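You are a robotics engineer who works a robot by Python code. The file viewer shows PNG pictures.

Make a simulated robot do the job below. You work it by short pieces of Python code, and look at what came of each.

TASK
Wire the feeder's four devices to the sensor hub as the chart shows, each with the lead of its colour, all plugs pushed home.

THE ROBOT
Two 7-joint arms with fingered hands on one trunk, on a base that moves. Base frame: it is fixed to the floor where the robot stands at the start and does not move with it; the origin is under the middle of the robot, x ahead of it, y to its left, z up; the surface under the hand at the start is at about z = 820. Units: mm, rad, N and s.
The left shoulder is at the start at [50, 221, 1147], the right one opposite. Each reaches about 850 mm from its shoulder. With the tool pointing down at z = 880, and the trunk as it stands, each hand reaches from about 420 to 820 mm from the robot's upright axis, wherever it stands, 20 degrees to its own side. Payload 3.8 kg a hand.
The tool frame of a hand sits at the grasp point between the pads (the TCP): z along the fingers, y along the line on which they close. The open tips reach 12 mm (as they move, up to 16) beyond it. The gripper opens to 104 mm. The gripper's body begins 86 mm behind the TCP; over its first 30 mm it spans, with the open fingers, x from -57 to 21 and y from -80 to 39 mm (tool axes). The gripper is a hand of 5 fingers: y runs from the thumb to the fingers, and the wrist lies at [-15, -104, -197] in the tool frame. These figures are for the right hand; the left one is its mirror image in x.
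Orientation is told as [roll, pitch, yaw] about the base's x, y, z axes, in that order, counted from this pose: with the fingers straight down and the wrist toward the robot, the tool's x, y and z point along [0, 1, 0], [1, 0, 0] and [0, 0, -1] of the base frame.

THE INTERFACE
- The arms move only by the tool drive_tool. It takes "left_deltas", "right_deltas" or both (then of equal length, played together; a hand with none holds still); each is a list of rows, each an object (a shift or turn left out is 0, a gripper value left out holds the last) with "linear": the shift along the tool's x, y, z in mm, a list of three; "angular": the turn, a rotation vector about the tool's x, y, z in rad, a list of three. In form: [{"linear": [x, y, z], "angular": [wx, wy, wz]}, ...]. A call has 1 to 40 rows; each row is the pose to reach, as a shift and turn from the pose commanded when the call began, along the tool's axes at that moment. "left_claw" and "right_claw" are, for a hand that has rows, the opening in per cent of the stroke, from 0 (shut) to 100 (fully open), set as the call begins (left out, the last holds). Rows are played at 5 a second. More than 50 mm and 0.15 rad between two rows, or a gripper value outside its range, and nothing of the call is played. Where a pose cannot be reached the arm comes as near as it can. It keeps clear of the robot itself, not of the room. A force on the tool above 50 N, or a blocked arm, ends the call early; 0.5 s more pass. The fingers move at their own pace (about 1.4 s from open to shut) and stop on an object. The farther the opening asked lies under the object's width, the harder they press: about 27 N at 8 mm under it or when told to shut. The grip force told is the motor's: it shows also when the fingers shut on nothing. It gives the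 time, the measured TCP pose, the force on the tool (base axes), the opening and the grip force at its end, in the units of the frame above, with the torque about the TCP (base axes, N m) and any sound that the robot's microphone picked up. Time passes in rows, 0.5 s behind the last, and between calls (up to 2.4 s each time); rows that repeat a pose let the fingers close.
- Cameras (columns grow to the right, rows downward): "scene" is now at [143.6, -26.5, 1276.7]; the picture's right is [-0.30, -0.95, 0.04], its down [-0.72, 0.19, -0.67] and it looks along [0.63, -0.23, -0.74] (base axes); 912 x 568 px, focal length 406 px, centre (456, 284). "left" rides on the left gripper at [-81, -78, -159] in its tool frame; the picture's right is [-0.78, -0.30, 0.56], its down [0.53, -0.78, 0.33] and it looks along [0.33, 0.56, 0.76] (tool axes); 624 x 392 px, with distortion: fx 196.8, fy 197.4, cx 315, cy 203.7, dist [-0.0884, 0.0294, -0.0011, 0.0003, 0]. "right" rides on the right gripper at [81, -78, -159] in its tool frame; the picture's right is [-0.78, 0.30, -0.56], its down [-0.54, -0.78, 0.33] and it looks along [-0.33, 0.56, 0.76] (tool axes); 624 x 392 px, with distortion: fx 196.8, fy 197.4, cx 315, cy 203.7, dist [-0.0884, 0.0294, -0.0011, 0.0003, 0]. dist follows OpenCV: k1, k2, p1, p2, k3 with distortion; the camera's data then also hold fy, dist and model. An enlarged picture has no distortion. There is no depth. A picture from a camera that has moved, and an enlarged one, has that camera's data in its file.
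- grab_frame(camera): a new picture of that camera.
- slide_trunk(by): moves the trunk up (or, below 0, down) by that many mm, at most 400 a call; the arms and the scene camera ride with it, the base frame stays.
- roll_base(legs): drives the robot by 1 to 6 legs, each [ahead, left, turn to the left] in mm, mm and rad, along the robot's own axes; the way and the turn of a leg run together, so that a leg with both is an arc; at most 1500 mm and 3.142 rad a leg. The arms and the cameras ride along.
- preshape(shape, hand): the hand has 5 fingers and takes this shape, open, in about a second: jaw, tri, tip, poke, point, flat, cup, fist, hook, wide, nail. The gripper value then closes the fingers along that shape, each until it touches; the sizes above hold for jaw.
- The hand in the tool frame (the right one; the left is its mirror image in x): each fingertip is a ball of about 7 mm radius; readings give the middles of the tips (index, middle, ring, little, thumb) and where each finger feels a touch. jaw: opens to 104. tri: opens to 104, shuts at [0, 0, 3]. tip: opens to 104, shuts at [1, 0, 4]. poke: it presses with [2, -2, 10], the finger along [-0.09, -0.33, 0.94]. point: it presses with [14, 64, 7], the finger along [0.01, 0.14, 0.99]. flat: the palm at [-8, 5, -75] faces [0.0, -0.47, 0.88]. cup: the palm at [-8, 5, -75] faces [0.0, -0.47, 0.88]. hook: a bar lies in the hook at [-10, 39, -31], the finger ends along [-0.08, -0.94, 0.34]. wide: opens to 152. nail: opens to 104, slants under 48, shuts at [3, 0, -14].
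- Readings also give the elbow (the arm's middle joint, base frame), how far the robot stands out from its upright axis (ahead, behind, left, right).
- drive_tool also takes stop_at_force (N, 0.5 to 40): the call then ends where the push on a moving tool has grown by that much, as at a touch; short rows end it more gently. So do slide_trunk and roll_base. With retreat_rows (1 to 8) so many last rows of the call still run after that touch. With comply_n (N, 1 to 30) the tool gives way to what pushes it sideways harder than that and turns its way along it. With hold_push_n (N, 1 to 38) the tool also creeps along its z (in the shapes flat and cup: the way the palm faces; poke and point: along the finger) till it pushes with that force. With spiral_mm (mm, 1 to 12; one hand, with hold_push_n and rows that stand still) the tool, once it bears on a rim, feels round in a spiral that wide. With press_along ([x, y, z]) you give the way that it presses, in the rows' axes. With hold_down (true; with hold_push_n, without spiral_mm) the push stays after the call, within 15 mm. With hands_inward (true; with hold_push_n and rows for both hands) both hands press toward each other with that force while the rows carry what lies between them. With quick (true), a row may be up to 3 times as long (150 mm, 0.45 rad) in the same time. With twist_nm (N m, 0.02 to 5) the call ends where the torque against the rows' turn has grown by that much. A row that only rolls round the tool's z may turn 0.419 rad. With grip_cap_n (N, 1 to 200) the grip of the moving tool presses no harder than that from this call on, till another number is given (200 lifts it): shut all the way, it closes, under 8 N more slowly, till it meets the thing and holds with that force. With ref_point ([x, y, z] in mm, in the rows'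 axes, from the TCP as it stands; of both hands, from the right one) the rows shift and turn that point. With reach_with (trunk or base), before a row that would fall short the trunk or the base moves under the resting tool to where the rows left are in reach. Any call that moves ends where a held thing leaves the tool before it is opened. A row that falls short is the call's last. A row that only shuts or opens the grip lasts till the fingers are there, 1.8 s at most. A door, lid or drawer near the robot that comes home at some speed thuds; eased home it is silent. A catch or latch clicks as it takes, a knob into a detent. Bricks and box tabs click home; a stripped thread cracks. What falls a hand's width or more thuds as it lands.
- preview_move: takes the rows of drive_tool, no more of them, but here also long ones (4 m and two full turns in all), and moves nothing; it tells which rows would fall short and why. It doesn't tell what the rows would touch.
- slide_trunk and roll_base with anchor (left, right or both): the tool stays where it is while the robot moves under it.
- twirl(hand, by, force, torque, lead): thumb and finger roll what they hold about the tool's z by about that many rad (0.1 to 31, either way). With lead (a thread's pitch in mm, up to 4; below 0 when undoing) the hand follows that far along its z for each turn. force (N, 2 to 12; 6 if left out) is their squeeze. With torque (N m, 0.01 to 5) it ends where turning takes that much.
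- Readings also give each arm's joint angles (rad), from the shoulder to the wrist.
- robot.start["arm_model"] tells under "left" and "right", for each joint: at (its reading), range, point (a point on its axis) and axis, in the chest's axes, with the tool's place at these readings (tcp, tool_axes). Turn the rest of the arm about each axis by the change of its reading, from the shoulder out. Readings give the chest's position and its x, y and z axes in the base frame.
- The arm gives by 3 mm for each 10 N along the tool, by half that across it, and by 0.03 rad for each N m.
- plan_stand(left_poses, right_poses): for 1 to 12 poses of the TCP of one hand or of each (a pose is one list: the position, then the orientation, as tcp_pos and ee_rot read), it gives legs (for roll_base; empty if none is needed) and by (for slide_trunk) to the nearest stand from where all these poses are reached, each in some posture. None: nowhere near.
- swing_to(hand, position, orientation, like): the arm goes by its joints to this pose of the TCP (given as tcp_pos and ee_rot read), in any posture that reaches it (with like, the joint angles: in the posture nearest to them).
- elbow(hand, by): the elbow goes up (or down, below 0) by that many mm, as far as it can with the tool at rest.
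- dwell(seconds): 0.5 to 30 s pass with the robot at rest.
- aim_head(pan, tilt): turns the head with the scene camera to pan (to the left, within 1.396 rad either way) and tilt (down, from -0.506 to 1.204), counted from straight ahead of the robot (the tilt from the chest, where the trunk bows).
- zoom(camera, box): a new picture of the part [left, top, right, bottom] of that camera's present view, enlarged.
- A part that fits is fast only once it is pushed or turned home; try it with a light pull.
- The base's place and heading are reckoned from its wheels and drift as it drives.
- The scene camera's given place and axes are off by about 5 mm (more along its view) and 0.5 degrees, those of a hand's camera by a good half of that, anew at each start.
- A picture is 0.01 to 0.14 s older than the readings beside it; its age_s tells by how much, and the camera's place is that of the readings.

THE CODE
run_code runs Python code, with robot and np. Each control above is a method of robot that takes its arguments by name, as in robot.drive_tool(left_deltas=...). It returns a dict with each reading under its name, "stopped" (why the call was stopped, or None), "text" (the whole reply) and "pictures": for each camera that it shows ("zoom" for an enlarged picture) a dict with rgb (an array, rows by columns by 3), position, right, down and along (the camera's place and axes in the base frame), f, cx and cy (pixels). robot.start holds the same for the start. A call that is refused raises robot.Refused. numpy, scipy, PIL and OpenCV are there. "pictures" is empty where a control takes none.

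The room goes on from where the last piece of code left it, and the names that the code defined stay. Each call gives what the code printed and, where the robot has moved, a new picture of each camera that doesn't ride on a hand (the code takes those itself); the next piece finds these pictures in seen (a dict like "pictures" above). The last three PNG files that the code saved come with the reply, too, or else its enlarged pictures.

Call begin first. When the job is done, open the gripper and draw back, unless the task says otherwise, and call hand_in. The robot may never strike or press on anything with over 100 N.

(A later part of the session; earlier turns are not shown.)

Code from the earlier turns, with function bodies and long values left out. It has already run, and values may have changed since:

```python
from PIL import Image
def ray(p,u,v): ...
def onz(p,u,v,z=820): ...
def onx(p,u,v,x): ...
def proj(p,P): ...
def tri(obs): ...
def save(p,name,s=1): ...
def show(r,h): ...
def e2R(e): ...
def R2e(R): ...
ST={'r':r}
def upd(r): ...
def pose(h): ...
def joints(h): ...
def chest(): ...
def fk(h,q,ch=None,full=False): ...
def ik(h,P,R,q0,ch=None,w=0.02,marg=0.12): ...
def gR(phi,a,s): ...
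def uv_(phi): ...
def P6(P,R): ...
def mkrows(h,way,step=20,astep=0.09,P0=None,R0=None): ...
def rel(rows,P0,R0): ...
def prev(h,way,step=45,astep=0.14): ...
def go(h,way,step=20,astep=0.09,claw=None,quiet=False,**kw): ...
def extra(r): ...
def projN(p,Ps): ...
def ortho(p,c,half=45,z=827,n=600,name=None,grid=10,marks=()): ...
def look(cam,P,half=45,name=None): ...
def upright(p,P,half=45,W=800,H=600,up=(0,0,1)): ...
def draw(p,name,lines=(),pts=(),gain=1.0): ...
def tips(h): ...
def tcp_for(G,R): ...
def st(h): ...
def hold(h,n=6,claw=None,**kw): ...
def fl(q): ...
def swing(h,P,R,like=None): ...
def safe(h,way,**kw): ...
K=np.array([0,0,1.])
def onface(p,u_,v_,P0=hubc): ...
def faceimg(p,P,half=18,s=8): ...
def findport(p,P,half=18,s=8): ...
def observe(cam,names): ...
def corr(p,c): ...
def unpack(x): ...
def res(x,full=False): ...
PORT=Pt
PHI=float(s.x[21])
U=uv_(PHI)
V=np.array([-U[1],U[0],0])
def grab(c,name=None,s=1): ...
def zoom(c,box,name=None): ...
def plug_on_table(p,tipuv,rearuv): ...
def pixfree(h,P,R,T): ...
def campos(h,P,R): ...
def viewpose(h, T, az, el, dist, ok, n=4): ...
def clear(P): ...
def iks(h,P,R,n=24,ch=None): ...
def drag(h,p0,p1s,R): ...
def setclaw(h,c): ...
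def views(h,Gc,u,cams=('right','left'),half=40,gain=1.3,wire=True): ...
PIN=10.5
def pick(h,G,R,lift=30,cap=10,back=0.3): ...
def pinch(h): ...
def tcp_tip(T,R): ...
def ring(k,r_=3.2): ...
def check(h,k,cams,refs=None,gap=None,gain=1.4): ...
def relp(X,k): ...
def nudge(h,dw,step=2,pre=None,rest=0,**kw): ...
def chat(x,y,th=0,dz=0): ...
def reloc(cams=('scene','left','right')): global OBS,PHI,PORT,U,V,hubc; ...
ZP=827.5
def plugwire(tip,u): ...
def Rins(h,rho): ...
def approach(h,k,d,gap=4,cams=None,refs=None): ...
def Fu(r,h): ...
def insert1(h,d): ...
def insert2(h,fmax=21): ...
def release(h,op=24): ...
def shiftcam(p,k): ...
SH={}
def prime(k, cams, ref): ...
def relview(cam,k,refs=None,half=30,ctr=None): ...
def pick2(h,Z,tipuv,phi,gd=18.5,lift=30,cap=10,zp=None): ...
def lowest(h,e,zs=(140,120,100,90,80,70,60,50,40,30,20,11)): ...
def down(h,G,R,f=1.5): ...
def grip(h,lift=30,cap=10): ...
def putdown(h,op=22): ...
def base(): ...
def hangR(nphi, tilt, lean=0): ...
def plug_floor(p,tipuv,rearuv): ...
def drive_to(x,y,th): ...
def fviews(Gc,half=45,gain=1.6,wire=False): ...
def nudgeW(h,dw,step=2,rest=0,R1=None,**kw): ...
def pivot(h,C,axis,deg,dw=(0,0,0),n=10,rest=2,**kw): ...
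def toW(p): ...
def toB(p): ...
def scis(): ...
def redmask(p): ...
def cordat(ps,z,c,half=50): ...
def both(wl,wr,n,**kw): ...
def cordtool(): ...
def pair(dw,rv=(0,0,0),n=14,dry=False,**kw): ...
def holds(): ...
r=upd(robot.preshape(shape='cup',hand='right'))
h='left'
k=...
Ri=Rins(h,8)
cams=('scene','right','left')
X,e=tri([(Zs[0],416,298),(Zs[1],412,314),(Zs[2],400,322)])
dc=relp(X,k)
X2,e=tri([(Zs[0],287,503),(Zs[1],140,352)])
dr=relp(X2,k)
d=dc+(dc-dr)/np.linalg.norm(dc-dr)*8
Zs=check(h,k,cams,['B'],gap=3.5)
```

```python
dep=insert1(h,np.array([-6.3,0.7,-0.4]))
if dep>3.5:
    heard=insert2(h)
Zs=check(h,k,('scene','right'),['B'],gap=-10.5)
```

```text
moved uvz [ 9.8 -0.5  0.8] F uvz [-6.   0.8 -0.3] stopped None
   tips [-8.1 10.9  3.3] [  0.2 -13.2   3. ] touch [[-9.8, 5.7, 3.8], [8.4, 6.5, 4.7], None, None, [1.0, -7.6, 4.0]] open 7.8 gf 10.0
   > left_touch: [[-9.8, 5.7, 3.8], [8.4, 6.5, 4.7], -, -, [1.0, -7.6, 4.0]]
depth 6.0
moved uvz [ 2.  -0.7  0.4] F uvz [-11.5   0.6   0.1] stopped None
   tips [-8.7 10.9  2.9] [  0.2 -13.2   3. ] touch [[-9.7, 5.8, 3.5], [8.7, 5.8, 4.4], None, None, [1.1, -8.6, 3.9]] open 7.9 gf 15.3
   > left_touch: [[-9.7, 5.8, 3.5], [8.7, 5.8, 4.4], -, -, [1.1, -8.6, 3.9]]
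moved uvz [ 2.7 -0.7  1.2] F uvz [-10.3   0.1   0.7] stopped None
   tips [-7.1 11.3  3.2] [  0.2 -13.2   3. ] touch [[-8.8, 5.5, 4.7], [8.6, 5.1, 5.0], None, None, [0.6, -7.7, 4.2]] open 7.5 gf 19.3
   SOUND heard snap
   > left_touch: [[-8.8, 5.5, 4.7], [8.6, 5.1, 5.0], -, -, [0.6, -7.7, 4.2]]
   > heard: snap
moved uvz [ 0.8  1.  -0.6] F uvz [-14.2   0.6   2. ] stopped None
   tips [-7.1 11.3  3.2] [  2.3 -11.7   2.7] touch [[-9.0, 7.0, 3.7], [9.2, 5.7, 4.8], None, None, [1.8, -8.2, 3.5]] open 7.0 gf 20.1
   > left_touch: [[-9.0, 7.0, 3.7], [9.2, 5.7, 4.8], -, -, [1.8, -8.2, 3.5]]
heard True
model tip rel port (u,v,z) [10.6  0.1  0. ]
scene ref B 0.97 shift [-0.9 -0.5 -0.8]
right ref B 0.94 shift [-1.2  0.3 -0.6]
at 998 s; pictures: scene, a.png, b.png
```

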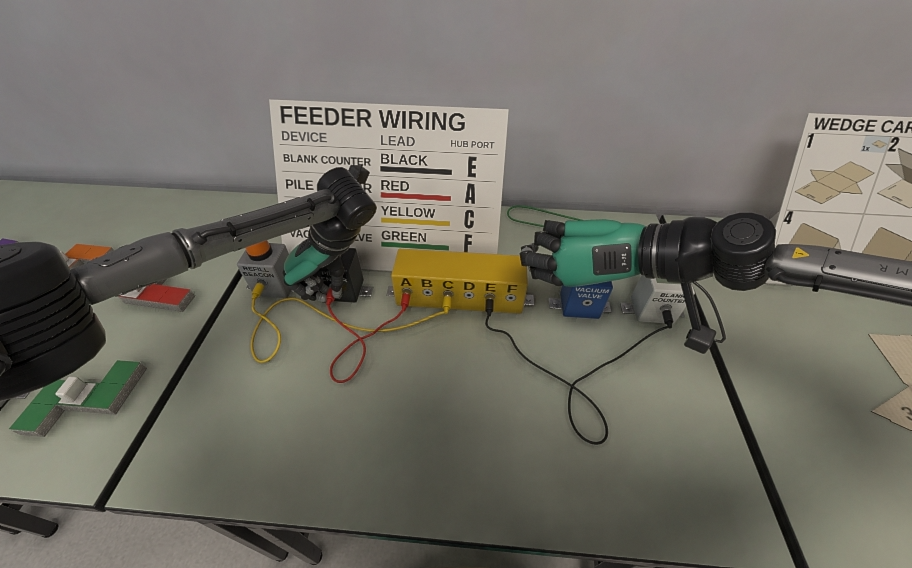

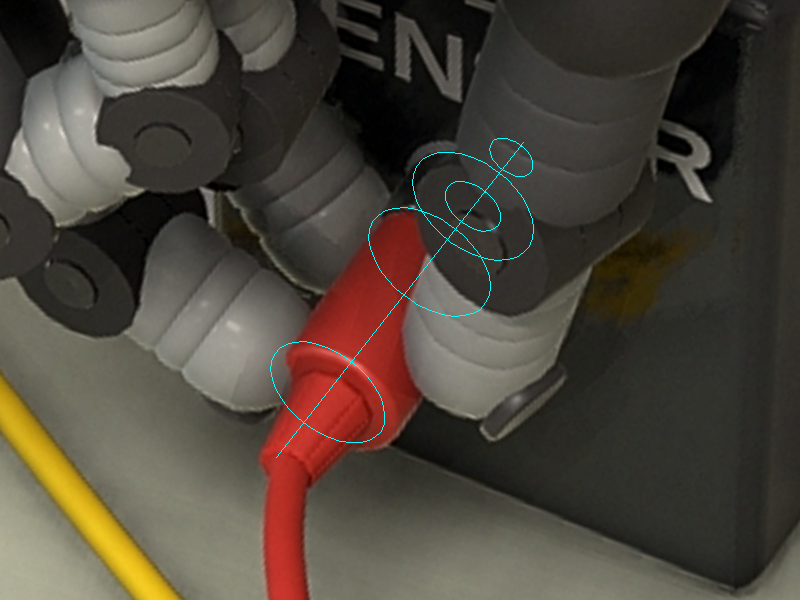

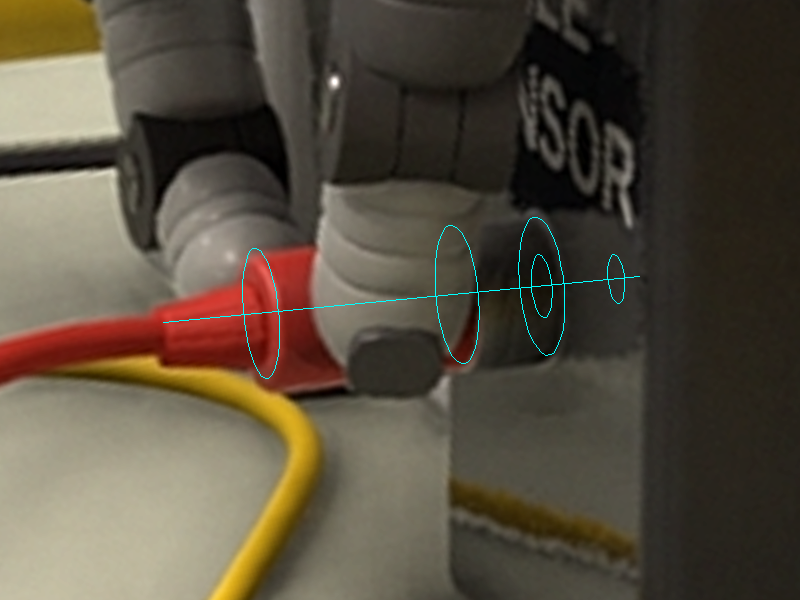

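```python
release(h,24)
P,R=pose(h)
safe(h,[(P+[-50,0,30],R),(np.array([540,-20,1020.]),gR(-60,0,-1))],step=15,astep=0.1)
FREE=['B','D','F','valve']
Z=relview('right','pile',['B']);draw(Z,'a.png',plugwire(PORT['pile']+U*10.5,U),(),1.6)
P,R=pose('right');safe('right',[(np.array([560,-560,1060.]),gR(40,40,-1))],step=25)
p=look('scene',[930,-490,827],130,'b.png')
```

```text
pull 5.0 F -4.1 None
  pull 2.5 F -2.0 None
  pull 1.7 F 0.5 None
  pull 0.8 F 2.0 None
   tips [-7.8 19.9  3.8] [  0.8 -19.6   3.1] touch None open 26.2 gf 0.1
left tcp [673.2 -32.6 914.3] rot [-0.2  8.1 85.4] F [-0.2  1.  -0.9] M [0.0, -0.01, -0.02] open 26.2 gf 0.1 stopped None
left tcp [ 539.4  -20.6 1019.6] rot [ 0.2  0.1 30.4] F [ 0.6 -1.6 -0.7] M [-0.03, 0.0, -0.01] open 26.2 gf 0.0 stopped None
   q [1.38, 1.24, -1.5, 2.4, 0.77, -1.61, 1.69] elbow [285.0, 228.7, 1238.7]
right ref B 0.94 shift [-0.6  0.3 -0. ]
right tcp [ 560.7 -559.6 1061.3] rot [-39.8  -0.1 130.2] F [ 0.4  0.9 -0.1] M [0.01, 0.01, 0.0] open 20.4 gf 0.0 stopped None
   q [1.63, 1.48, -1.71, 1.74, -0.67, 1.3, 0.7] elbow [217.5, -767.0, 1262.1]
at 1014 s; pictures: scene, a.png, b.png
```

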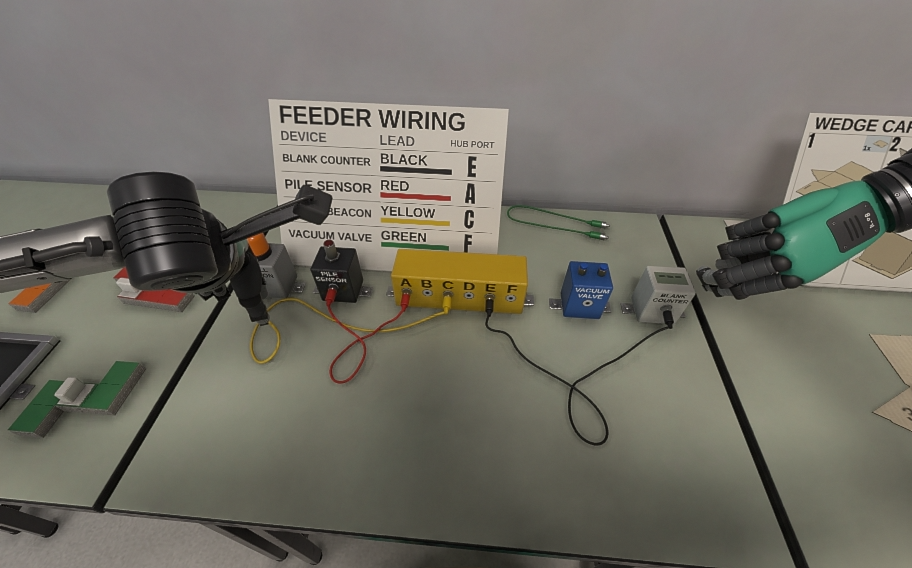

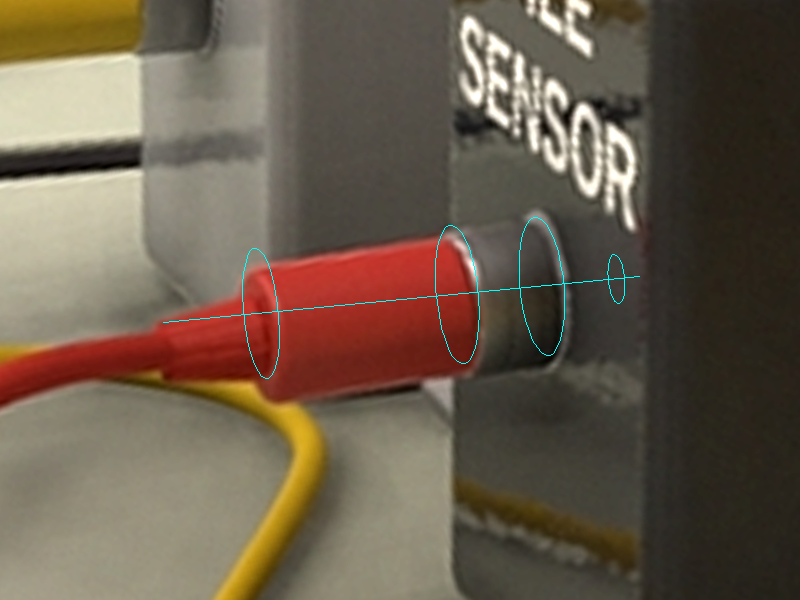

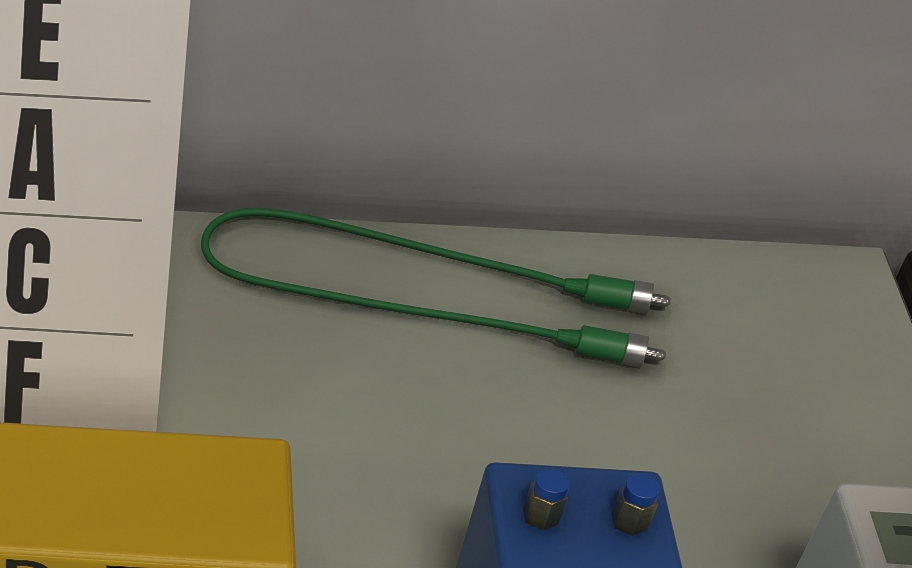

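```python
t1,u1,p1=plug_on_table(p,(657,355),(559,335))
t2,u2,p2=plug_on_table(p,(663,302),(566,285))
print('spacing',np.cross(u1,t2-t1)[2],'along',(t2-t1)@u1, 'back edge',onz(p,600,232,820),'loop',onz(p,205,245,822))
G=t1-u1*(PIN+17);Rg=gR(p1+180,0,1);Pg=tcp_for(G,Rg);print(Pg,np.degrees(R2e(Rg)))
o=robot.plan_stand(right_poses=[[*map(float,Pg),*map(float,R2e(Rg))],[*map(float,Pg+K*120),*map(float,R2e(Rg))]]);print(o['text'])
for x,y,th,dz in ((146,-257,0,0),(146,-257,0,-110),(186,-257,0,-110),(186,-257,0,-60),(160,-257,15,-60),(160,-257,15,-110),(180,-257,12,0)):
    try:
        s=iks('right',Pg,Rg,n=8,ch=chat(x,y,th,dz));print(x,y,th,dz,(round(s[0][0],2),fl(s[0][1]),s[0][2]) if s else None)
    except Exception as e: print(e)
print(ST['r']['chest position'])
```

```text
tipball [ 880.4 -574.1  827.5] len 44.6 phi -107.8
tipball [ 918.2 -586.2  827.5] len 45.2 phi -105.7
spacing 39.799901930998594 along -0.05710130255551438 back edge [ 981.1 -572.3  820. ] loop [ 966.5 -372.9  822. ]
[ 888.  -550.3  830.7] [  0.    0.  -17.8]
legs: [[75.0, 0.0, 0.0]]
by: -200.0
146 -257 0 0 None
146 -257 0 -110 None
186 -257 0 -110 (np.float64(0.78), [1.48, 0.51, -1.76, 0.82, 1.17, -0.81, 0.86], array([ 472.2, -597.8, 1111.9]))
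186 -257 0 -60 (np.float64(0.63), [1.43, 0.42, -1.91, 0.67, -1.86, 0.68, -2.28], array([ 478.5, -573.6, 1144.2]))
160 -257 15 -60 None
160 -257 15 -110 None
180 -257 12 0 None
[125.3, -258.4, 1265.0]
at 1014 s; pictures: scene
```

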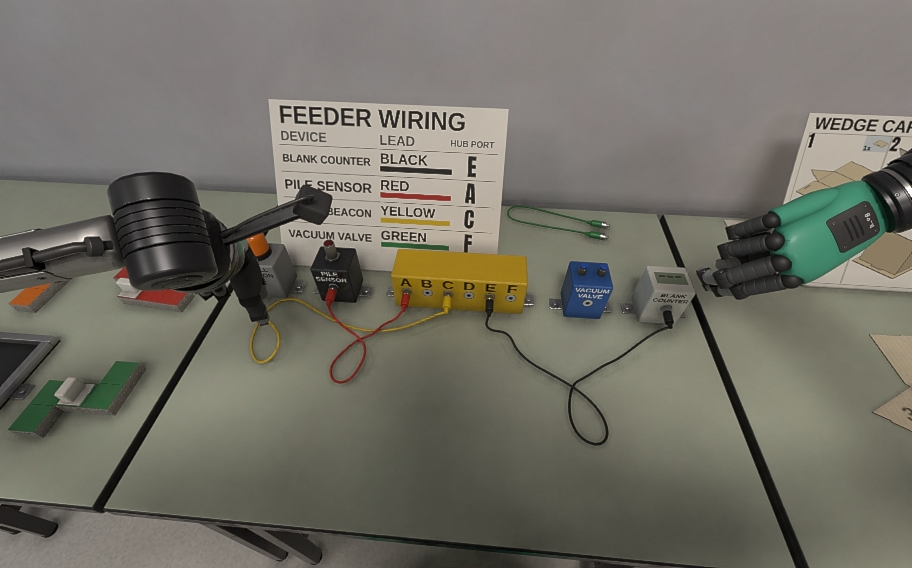

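```python
for x,y,th,dz in ((146,-257,0.2,-60),(146,-257,0.2,-110),(146,-257,0.3,-60),(160,-257,0.2,-60),(160,-257,0.2,0),(146,-257,0.3,0)):
    s=iks('right',Pg,Rg,n=8,ch=chat(x,y,th,dz));print(x,y,th,dz,(round(s[0][0],2),fl(s[0][1]),s[0][2]) if s else None)
upd(robot.aim_head(pan=0,tilt=1.2))
p=grab('scene','a.png');print(p['position'])
save(grab('left'),'b.png',1.5);save(grab('right'),'c.png',1.5)
```

```text
146 -257 0.2 -60 (np.float64(0.67), [1.01, 0.55, -0.7, 0.7, 0.52, -0.92, 0.59], array([ 459.1, -559.8, 1075.4]))
146 -257 0.2 -110 (np.float64(0.81), [1.41, 0.75, -1.62, 0.84, 1.1, -0.84, 0.85], array([ 470.5, -598.1, 1105.3]))
146 -257 0.3 -60 (np.float64(0.87), [1.34, 0.88, -1.69, 0.9, 1.08, -0.74, 0.96], array([ 483.6, -601.4, 1144.2]))
160 -257 0.2 -60 (np.float64(0.82), [1.0, 0.67, -0.89, 0.85, 0.64, -0.93, 0.72], array([ 463.5, -588.2, 1080.1]))
160 -257 0.2 0 (np.float64(0.57), [1.21, 0.6, -1.6, 0.6, -2.07, 0.63, -2.29], array([ 484.1, -562.2, 1161.5]))
146 -257 0.3 0 (np.float64(0.65), [0.98, 0.71, -1.03, 0.68, 0.74, -0.74, 0.76], array([ 474.2, -566.7, 1134.8]))
[ 210.7 -256.5 1373.1]
at 1016 s; pictures: scene, a.png, b.png, c.png
```

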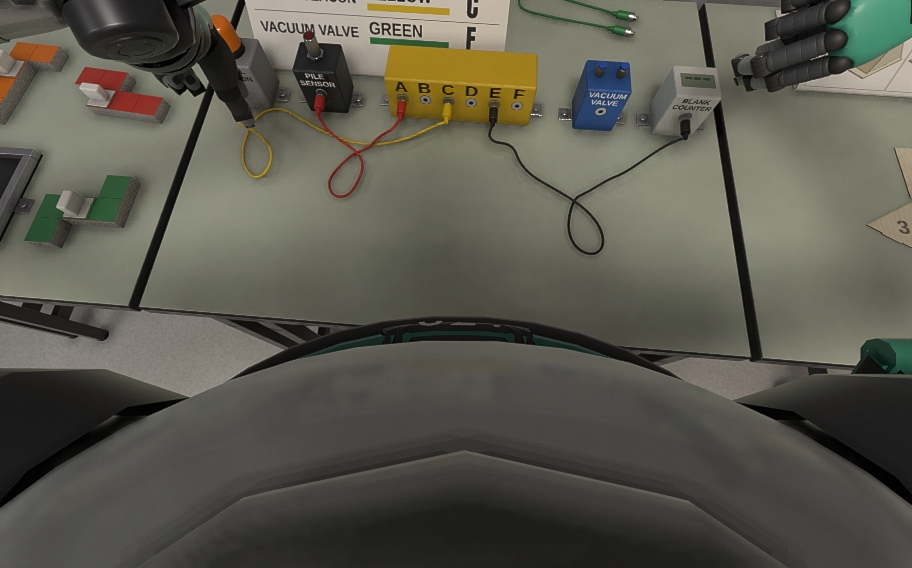

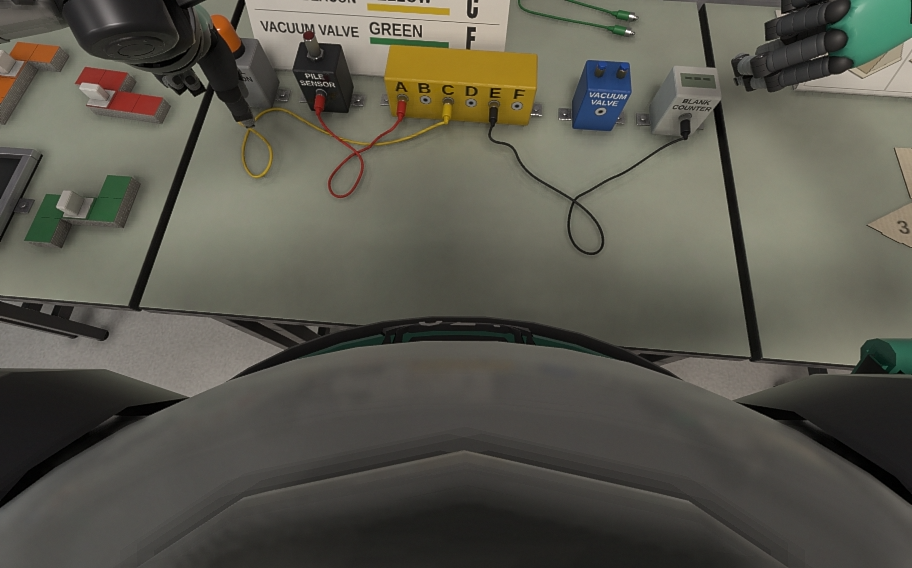

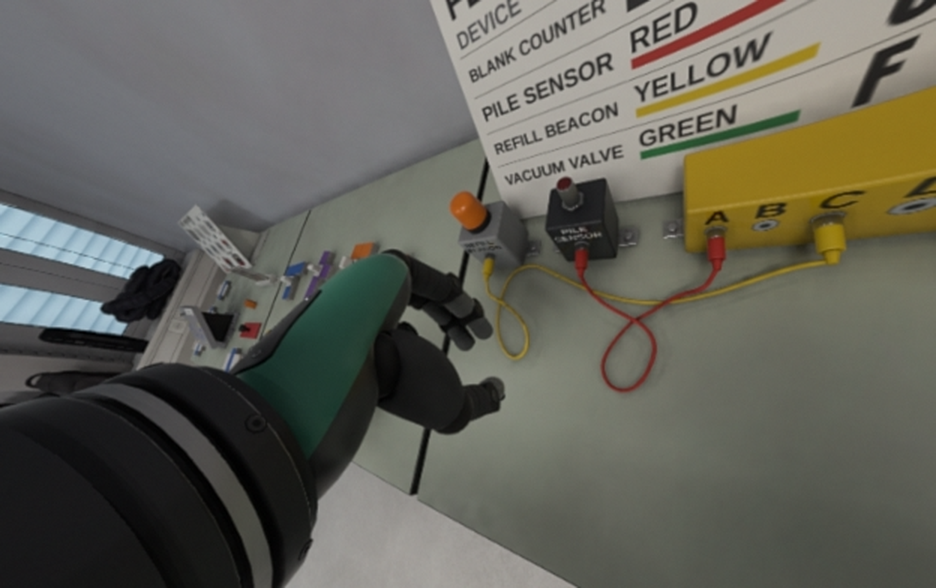

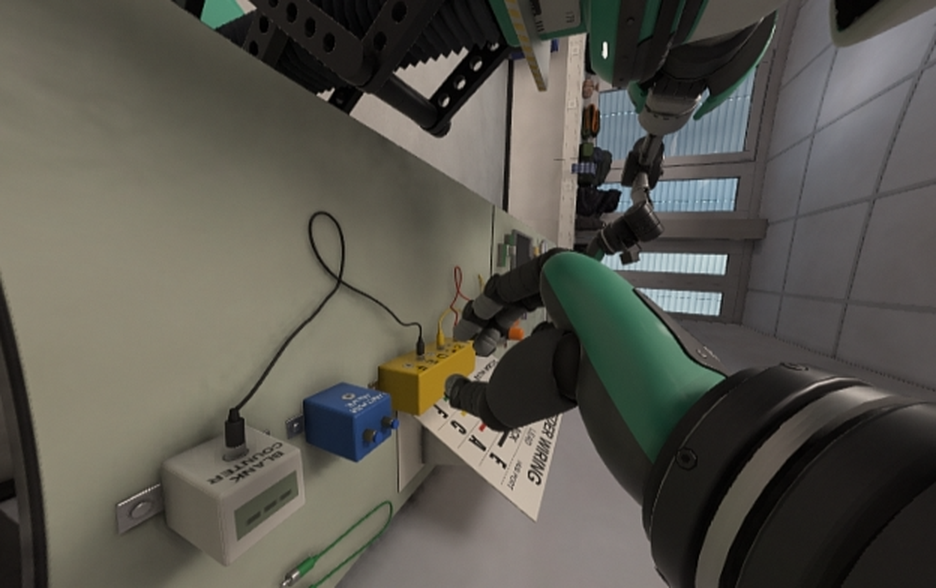

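```python
pr=grab('right');print(pr['position'])
def ony(p,u_,v_,y):
    o,d=ray(p,u_,v_);return o+d*(y-o[1])/d[1]
for nm,(a,b) in dict(bar_far=(437,128),bar_near=(368,82),plate=(543,88),low=(340,100)).items():
    print(nm,[np.round(ony(pr,a/1.5,b/1.5,y)).tolist() for y in (-137,-177,-257,-337,-377)])
print('edge',onz(pr,300/1.5,93/1.5,820),onz(pr,400/1.5,148/1.5,820),onz(pr,490/1.5,200/1.5,820))
z=zoom('right',[130,0,420,180]);Image.fromarray(np.clip(z['rgb']*1.6,0,255).astype(np.uint8)).rotate(90,expand=True).resize((784,1248)).save('a.png')
```

```text
[ 486.9 -722.9 1129.8]
bar_far [[250.0, -137.0, 805.0], [266.0, -177.0, 827.0], [298.0, -257.0, 872.0], [331.0, -337.0, 916.0], [347.0, -377.0, 938.0]]
bar_near [[124.0, -137.0, 626.0], [148.0, -177.0, 661.0], [198.0, -257.0, 730.0], [248.0, -337.0, 798.0], [272.0, -377.0, 833.0]]
plate [[210.0, -137.0, 1024.0], [229.0, -177.0, 1031.0], [266.0, -257.0, 1045.0], [304.0, -337.0, 1060.0], [323.0, -377.0, 1067.0]]
low [[145.0, -137.0, 538.0], [169.0, -177.0, 578.0], [215.0, -257.0, 659.0], [262.0, -337.0, 740.0], [285.0, -377.0, 780.0]]
edge [ 323.5 -473.9  820. ] [ 332.6 -290.5  820. ] [359.3 160.9 820. ]
at 1016 s; pictures: a.png
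```

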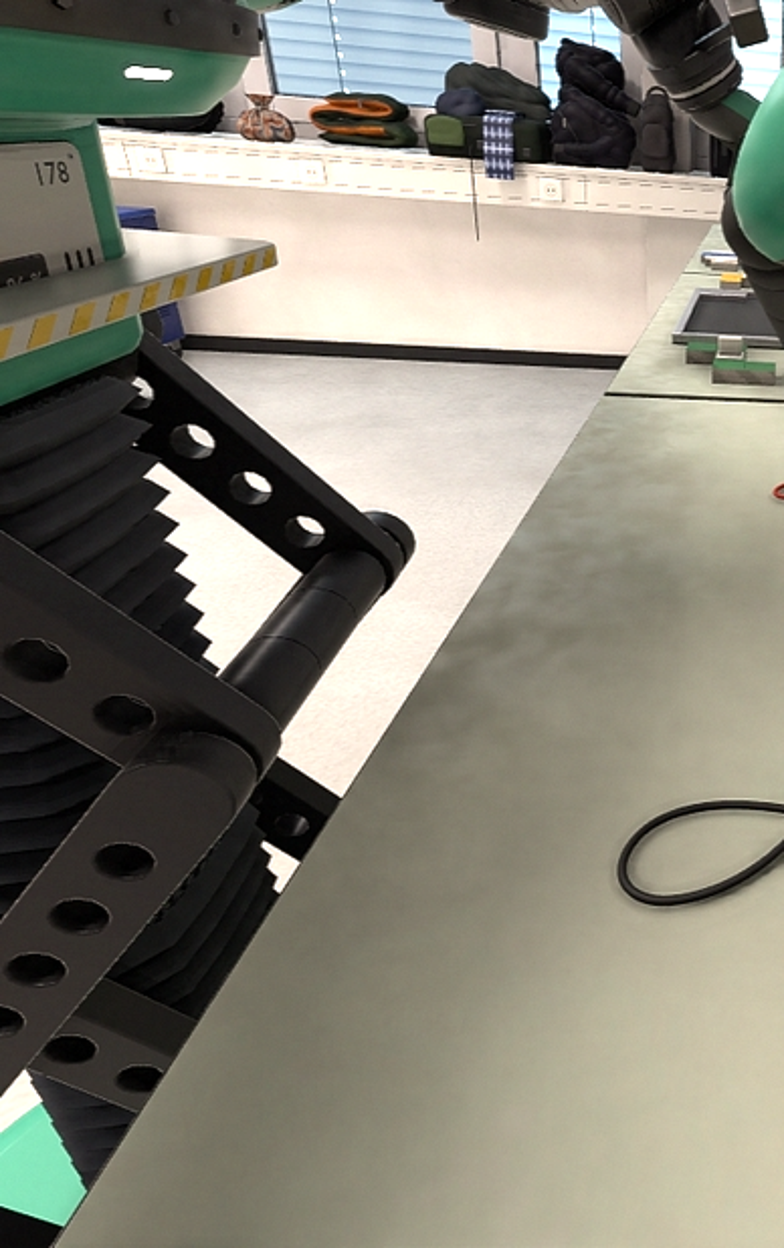

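```python
upd(robot.aim_head(pan=0,tilt=0.8))
P,R=pose('right')
safe('right',[(P+[0,0,20],R),(np.array([540,-600,1080.]),gR(-30,0,-1)),(np.array([540,-620,1060.]),gR(-90,0,-1)),(np.array([540,-620,1060.]),gR(55,0,1))],step=25,astep=0.13)
r=upd(robot.roll_base(legs=[[0,0,0.3]]));print(r['stopped'],r.get('heard'),r['robot x, y, heading'])
upd(robot.aim_head(pan=-0.55,tilt=0.75))
reloc();print(PORT['F'],PORT['valve'],PHI)
p=look('scene',[900,-560,827],70,'b.png')
print(pose('right'),joints('right'))
```

```text
right hand would fall short: row 21, 22, 23, 24 (row 21: joint 5, 7 at its end (1 is at the shoulder); short by 0.0 mm and 0.105 rad; another posture of the arm reaches the last pose; with reach_with the robot looks for a place from which the rows are in reach)
right fingertips at the last pose, as now bent (base frame): [[560.0, -623.0, 1055.0], [549.0, -637.0, 1055.0], [520.0, -637.0, 1114.0], [512.0, -646.0, 1119.0], [526.0, -610.0, 1056.0]]
Traceback (most recent call last):
  File "code170", line 3, in <module>
    safe('right',[(P+[0,0,20],R),(np.array([540,-600,1080.]),gR(-30,0,-1)),(np.array([540,-620,1060.]),gR(-90,0,-1)),(np.array([540,-620,1060.]),gR(55,0,1))],step=25,astep=0.13)
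    ~~~~^^^^^^^^^^^^^^^^^^^^^^^^^^^^^^^^^^^^^^^^^^^^^^^^^^^^^^^^^^^^^^^^^^^^^^^^^^^^^^^^^^^^^^^^^^^^^^^^^^^^^^^^^^^^^^^^^^^^^^^^^^^^^^^^^^^^^^^^^^^^^^^^^^^^^^^^^^^^^^^^^^^^^^^^^
  File "code19", line 8, in safe
    if not t.startswith('every row'): print(t);raise SystemExit('not in reach')
                                               ^^^^^^^^^^^^^^^^^^^^^^^^^^^^^^^^
SystemExit: not in reach
at 1017 s; pictures: scene
```

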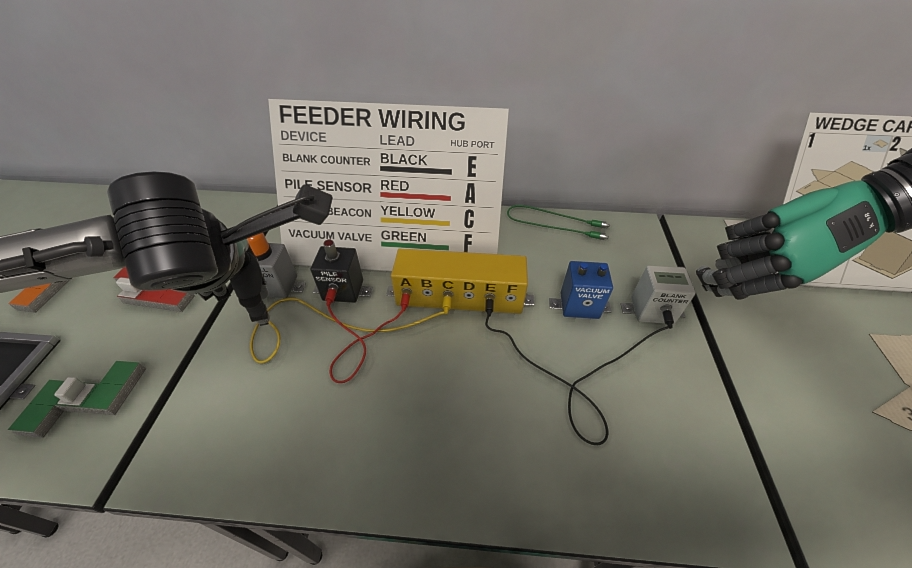

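```python
swing('right',np.array([580,-600,1070.]),gR(55,0,1),like=[1.1,1.2,-1.1,2.1,0.8,-1.3,1.3])
r=upd(robot.roll_base(legs=[[0,0,0.3]]));print(r['stopped'],r.get('heard'),r['robot x, y, heading'])
upd(robot.aim_head(pan=-0.55,tilt=0.75))
reloc();print(PORT['F'],PORT['valve'],PHI)
p=look('scene',[900,-560,827],70,'b.png')
print(pose('right'),joints('right'))
```

```text
right tcp [ 579.5 -598.9 1070. ] rot [ -0.1   0.1 -35.1] F [-1.4 -0.9 -0.4] M [0.0, -0.01, 0.0] open 20.4 gf 0.0 stopped None
   q [1.2, 1.41, -1.12, 2.22, 0.91, -1.53, 1.39] elbow [236.7, -764.2, 1242.9]
None None [142.6, -259.8, 0.297]
scene [('B', -0.7, 2.2), ('D', -0.5, 1.9), ('F', -0.5, 1.5), ('valve', -0.4, 1.0)]
left []
right []
shift [ 1.5 -0.6  0.  -2.9] rms 0.21968288383590473
[ 682.6 -351.3  863.4] [ 672.6 -481.1  863. ] -4.484317379627795
(array([ 661.5, -456.9, 1071. ]), array([[ 0.3,  1. , -0. ],
       [ 1. , -0.3, -0. ],
       [-0. ,  0. , -1. ]])) [ 1.2  1.4 -1.1  2.2  0.9 -1.5  1.4]
at 1023 s; pictures: scene, b.png
```

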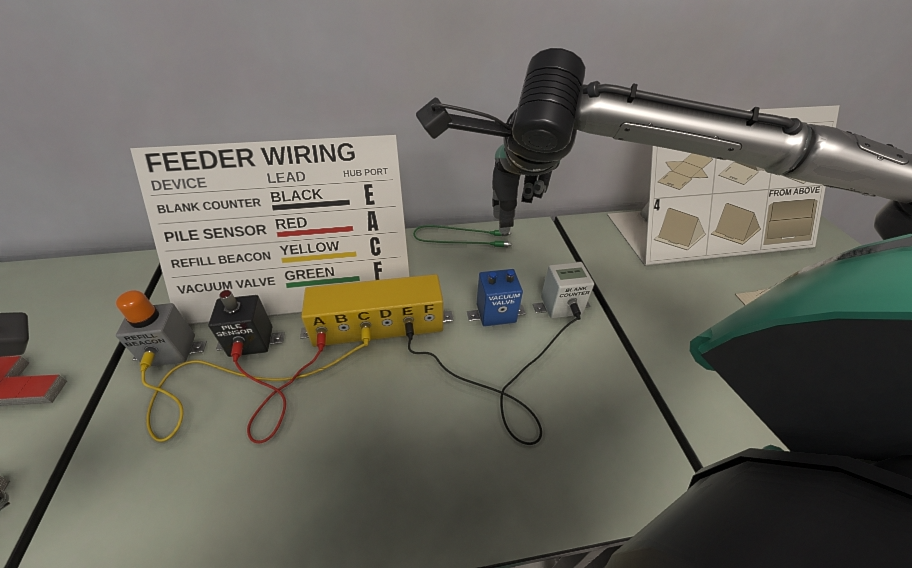

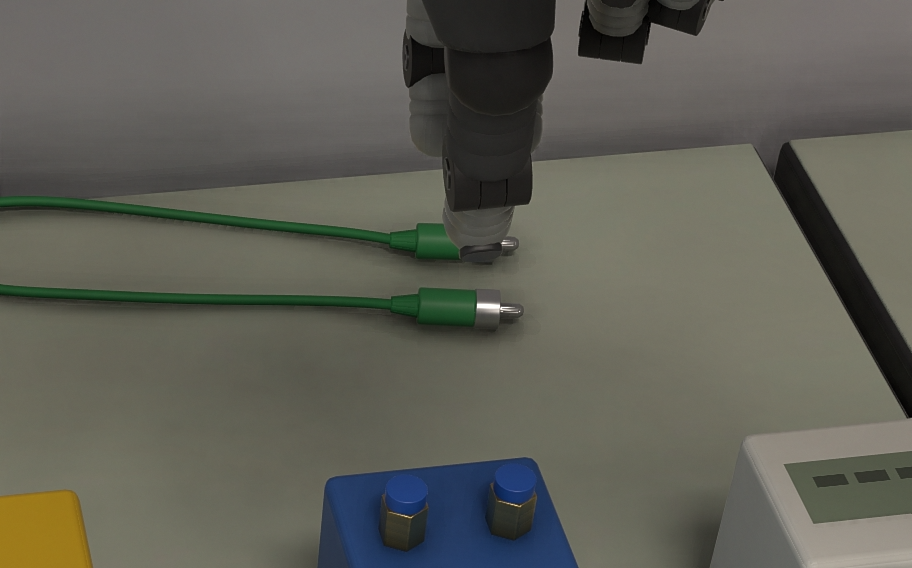

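```python
h='right'
t1,u1,p1=plug_on_table(p,(513,312),(392,304))
G=t1-u1*(PIN+16.5);Rg=gR(p1+180,0,1);Pg=tcp_for(G,Rg);print(Pg)
t=prev(h,[(Pg+[-20,0,170],Rg),(Pg+K*60,Rg),(Pg-K*4,Rg)]);print(t[:300])
safe(h,[(Pg+[-30,0,190],Rg),(Pg+K*80,Rg),(Pg+K*26,Rg)],step=15,claw=20)
hold(h,3)
def gviews(cams=('right','scene')):
    out=[]
    for c,nm in zip(cams,'abc'):
        Z=upright(look(c,G,65),G,50);out.append(Z)
        draw(Z,nm+'.png',plugwire(t1,u1),tips(h)[[0,1,4]],1.4)
    return out
Zs=gviews()
```

```text
tipball [ 879.4 -574.9  827.5] len 44.8 phi -108.5
[ 887.2 -551.6  830.7]
every row is in reach
right fingertips at the last pose, as now bent (base frame): [[907.0, -548.0, 822.0], [900.0, -564.0, 822.0], [872.0, -572.0, 881.0], [867.0, -583.0, 887.0], [870.0, -545.0, 823.0]]
right tcp [ 885.3 -550.9  857.3] rot [ -0.1  -0.1 -18.6] F [-0.3  1.1 -0.8] M [-0.01, 0.02, 0.0] open 20.4 gf 0.1 stopped None
   q [1.06, 0.78, -1.18, 0.79, 0.82, -0.79, 0.84] elbow [470.7, -583.8, 1152.3]
at 1031 s; pictures: scene, a.png, b.png
```

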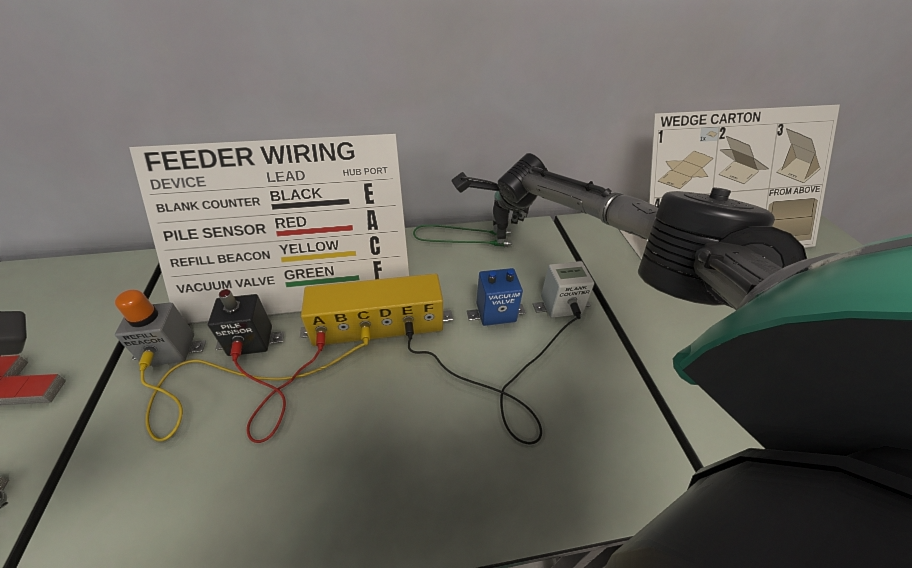

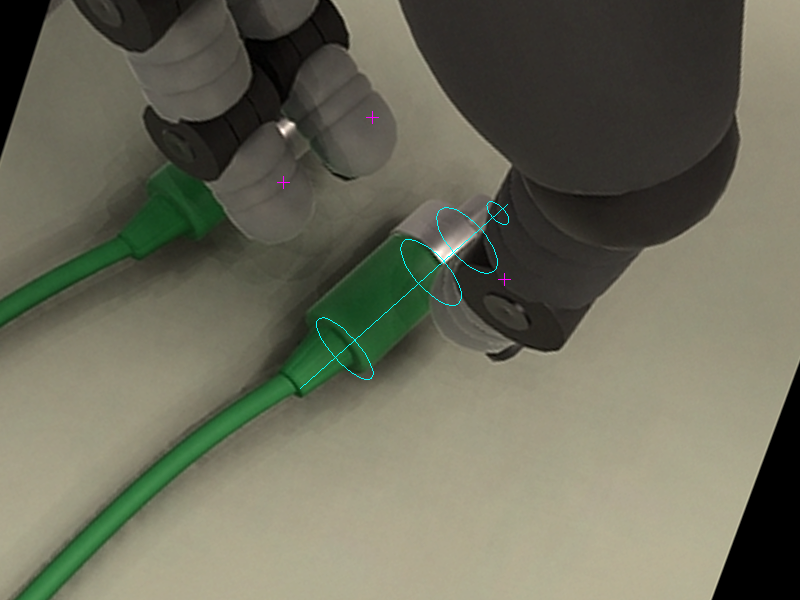

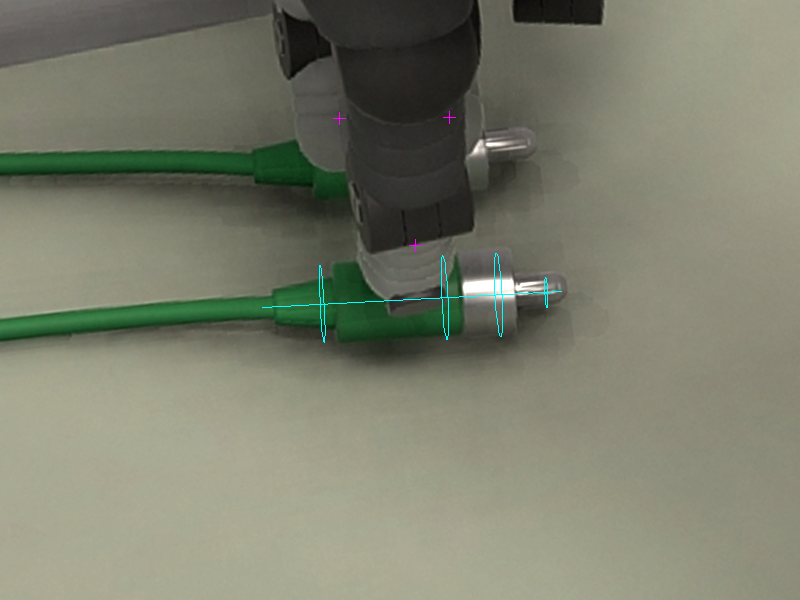

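```python
S=onz(Zs[0],423,264,ZP);Rr=onz(Zs[0],336,341,ZP);print(S,Rr,np.degrees(np.arctan2(*(S-Rr)[[1,0]])))
G=S-u1*7.0-Rg[:,1]*0.7
ok=down(h,G,Rg);print(ok)
Zs=gviews()
```

```text
[ 886.7 -559.8  827.5] [ 893.3 -540.   827.5] -108.3976319926072
G [ 888.3 -552.9  827.5] delta [  2.8  -1.9 -27.1]
right tcp [ 889.8 -551.8  832.9] rot [ -0.1  -0.1 -18.6] F [0.8 0.3 0.2] M [-0.01, 0.01, -0.01] open 20.1 gf 0.0 stopped stopped in row 17 (right hand): the force on the tool changed by as much as was asked; the commanded pose now lies on the row's line, as far along as the tool got
   tips [ 8.7 17.8  4. ] [ -0.9 -18.3   2.9] touch None open 20.1 gf 0.0
   off [1.5 1.1 2.2]
True
at 1035 s; pictures: scene, a.png, b.png
```

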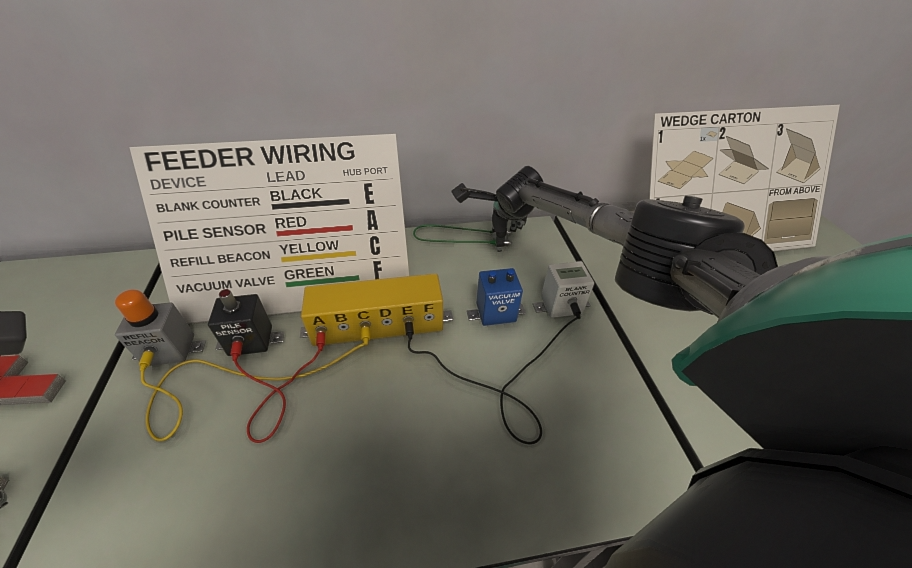

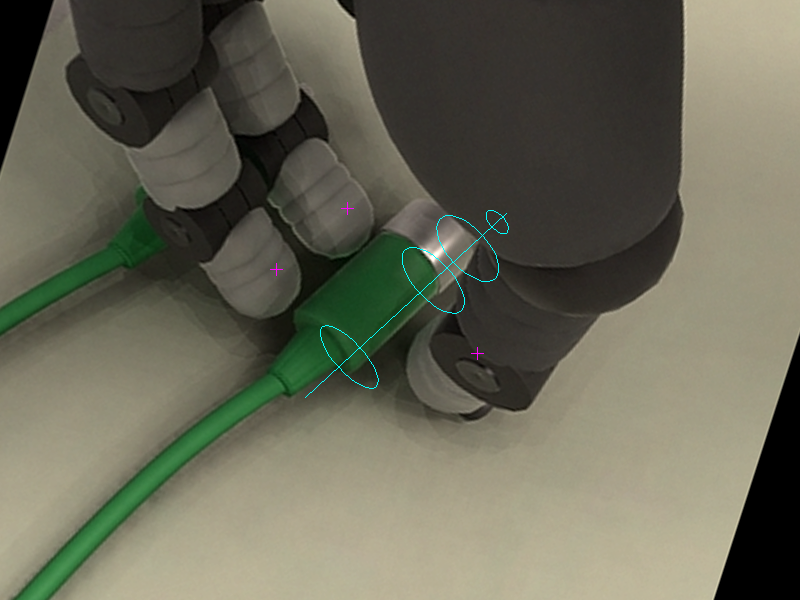

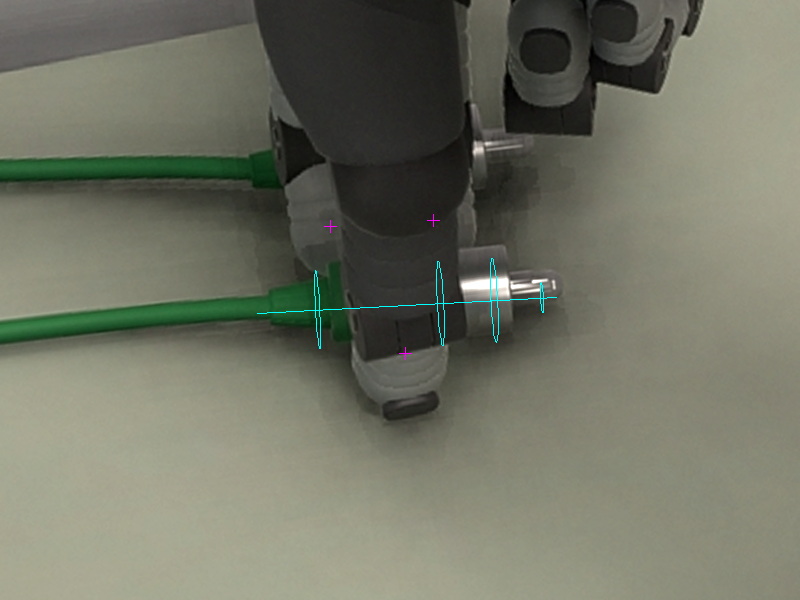

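```python
P,R=pose(h)
rows=mkrows(h,[(P+K*3,Rg),(P+K*3+u1*4.5,Rg),(P+K*3+u1*4.5,Rg)],2)
upd(robot.drive_tool(right_deltas=rel(rows,P,R)))
r=nudge(h,-K*7,step=1,stop_at_force=2.5);print(pose(h)[0])
if pose(h)[0][2]<834:
    grip(h,25,12)
Zs=gviews()
```

```text
moved uvz [ 0.2  0.7 -4. ] F uvz [0.2 0.3 1.1] stopped stopped in row 7 (right hand): the force on the tool changed by as much as was asked; the commanded pose now lies on the row's line, as far along as the tool got
   tips [ 8.7 17.8  4. ] [ -0.9 -18.3   2.9] touch [None, None, None, None, [4.9, -20.9, 12.7]] open 22.1 gf 0.0
   > right_touch: [-, -, -, -, [4.9, -20.9, 12.7]]
   > stopped in row 7 (right hand): the force on the tool changed by as much as was asked; the commanded pose now lies on the row's line, as far along as the tool got
[ 888.7 -556.2  832.1]
   tips [ 7.7 11.   4.2] [  0.  -13.    2.8] touch [[8.4, 6.4, 4.0], [-8.0, 6.8, 4.3], None, None, [-0.1, -8.1, 4.5]] open 9.9 gf 12.7
   tips [ 7.7 11.   4.2] [  0.  -13.    2.8] touch [[8.2, 5.6, 4.7], [-7.9, 6.9, 4.5], None, None, [0.1, -7.7, 4.7]] open 9.8 gf 12.1
None None
at 1043 s; pictures: scene, a.png, b.png
```

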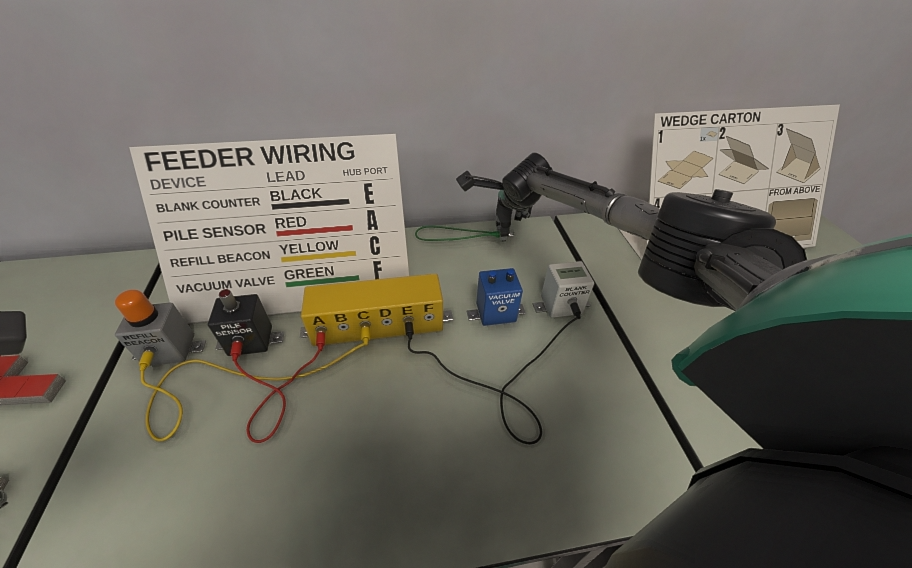

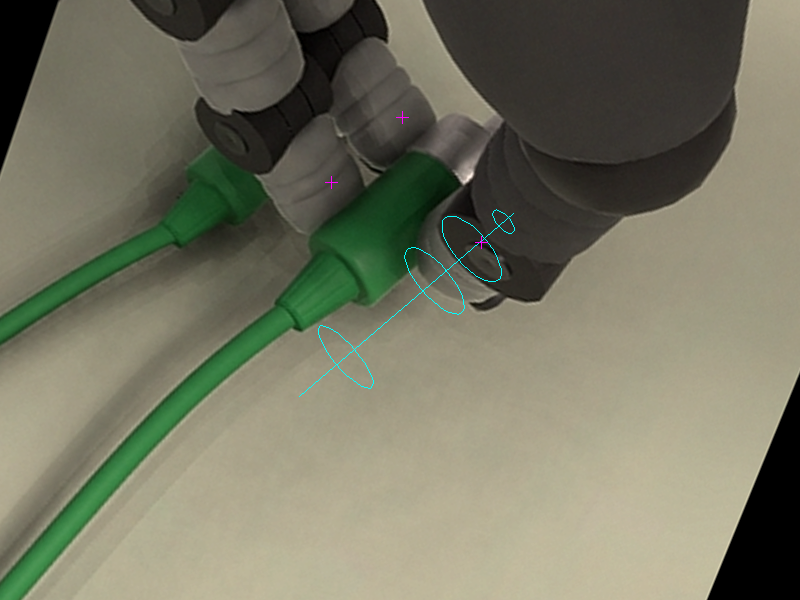

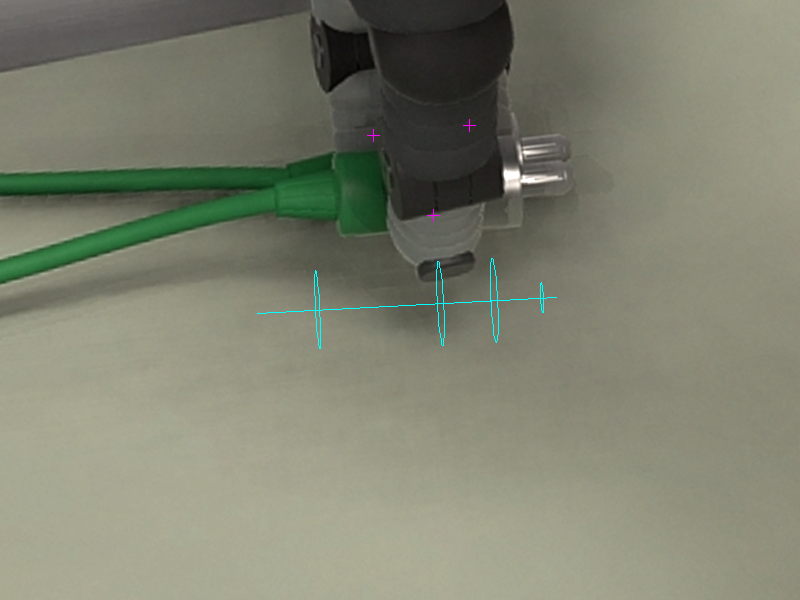

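```python
safe(h,[(np.array([870,-545,1000.]),Rg),(np.array([820,-490,1120.]),Rg)],step=12);st(h);print(ST['r'].get('heard'))
save(look('scene',[880,-480,900],190),'a.png')
```

```text
right tcp [ 821.9 -489.6 1120. ] rot [ -0.2   0.5 -18.5] F [-0.8  0.1 -0.9] M [0.01, 0.01, 0.01] open 8.8 gf 11.7 stopped None
   q [1.36, 1.06, -1.05, 1.5, 0.89, -1.49, 0.95] elbow [456.6, -646.0, 1231.5]
   tips [10.4 10.9  3.9] [  1.1 -13.8   3.5] touch [[10.2, 6.4, 5.0], [-7.8, 6.5, 4.0], None, None, [0.9, -8.1, 3.7]] open 8.8 gf 11.7
None
at 1048 s; pictures: scene, a.png
```

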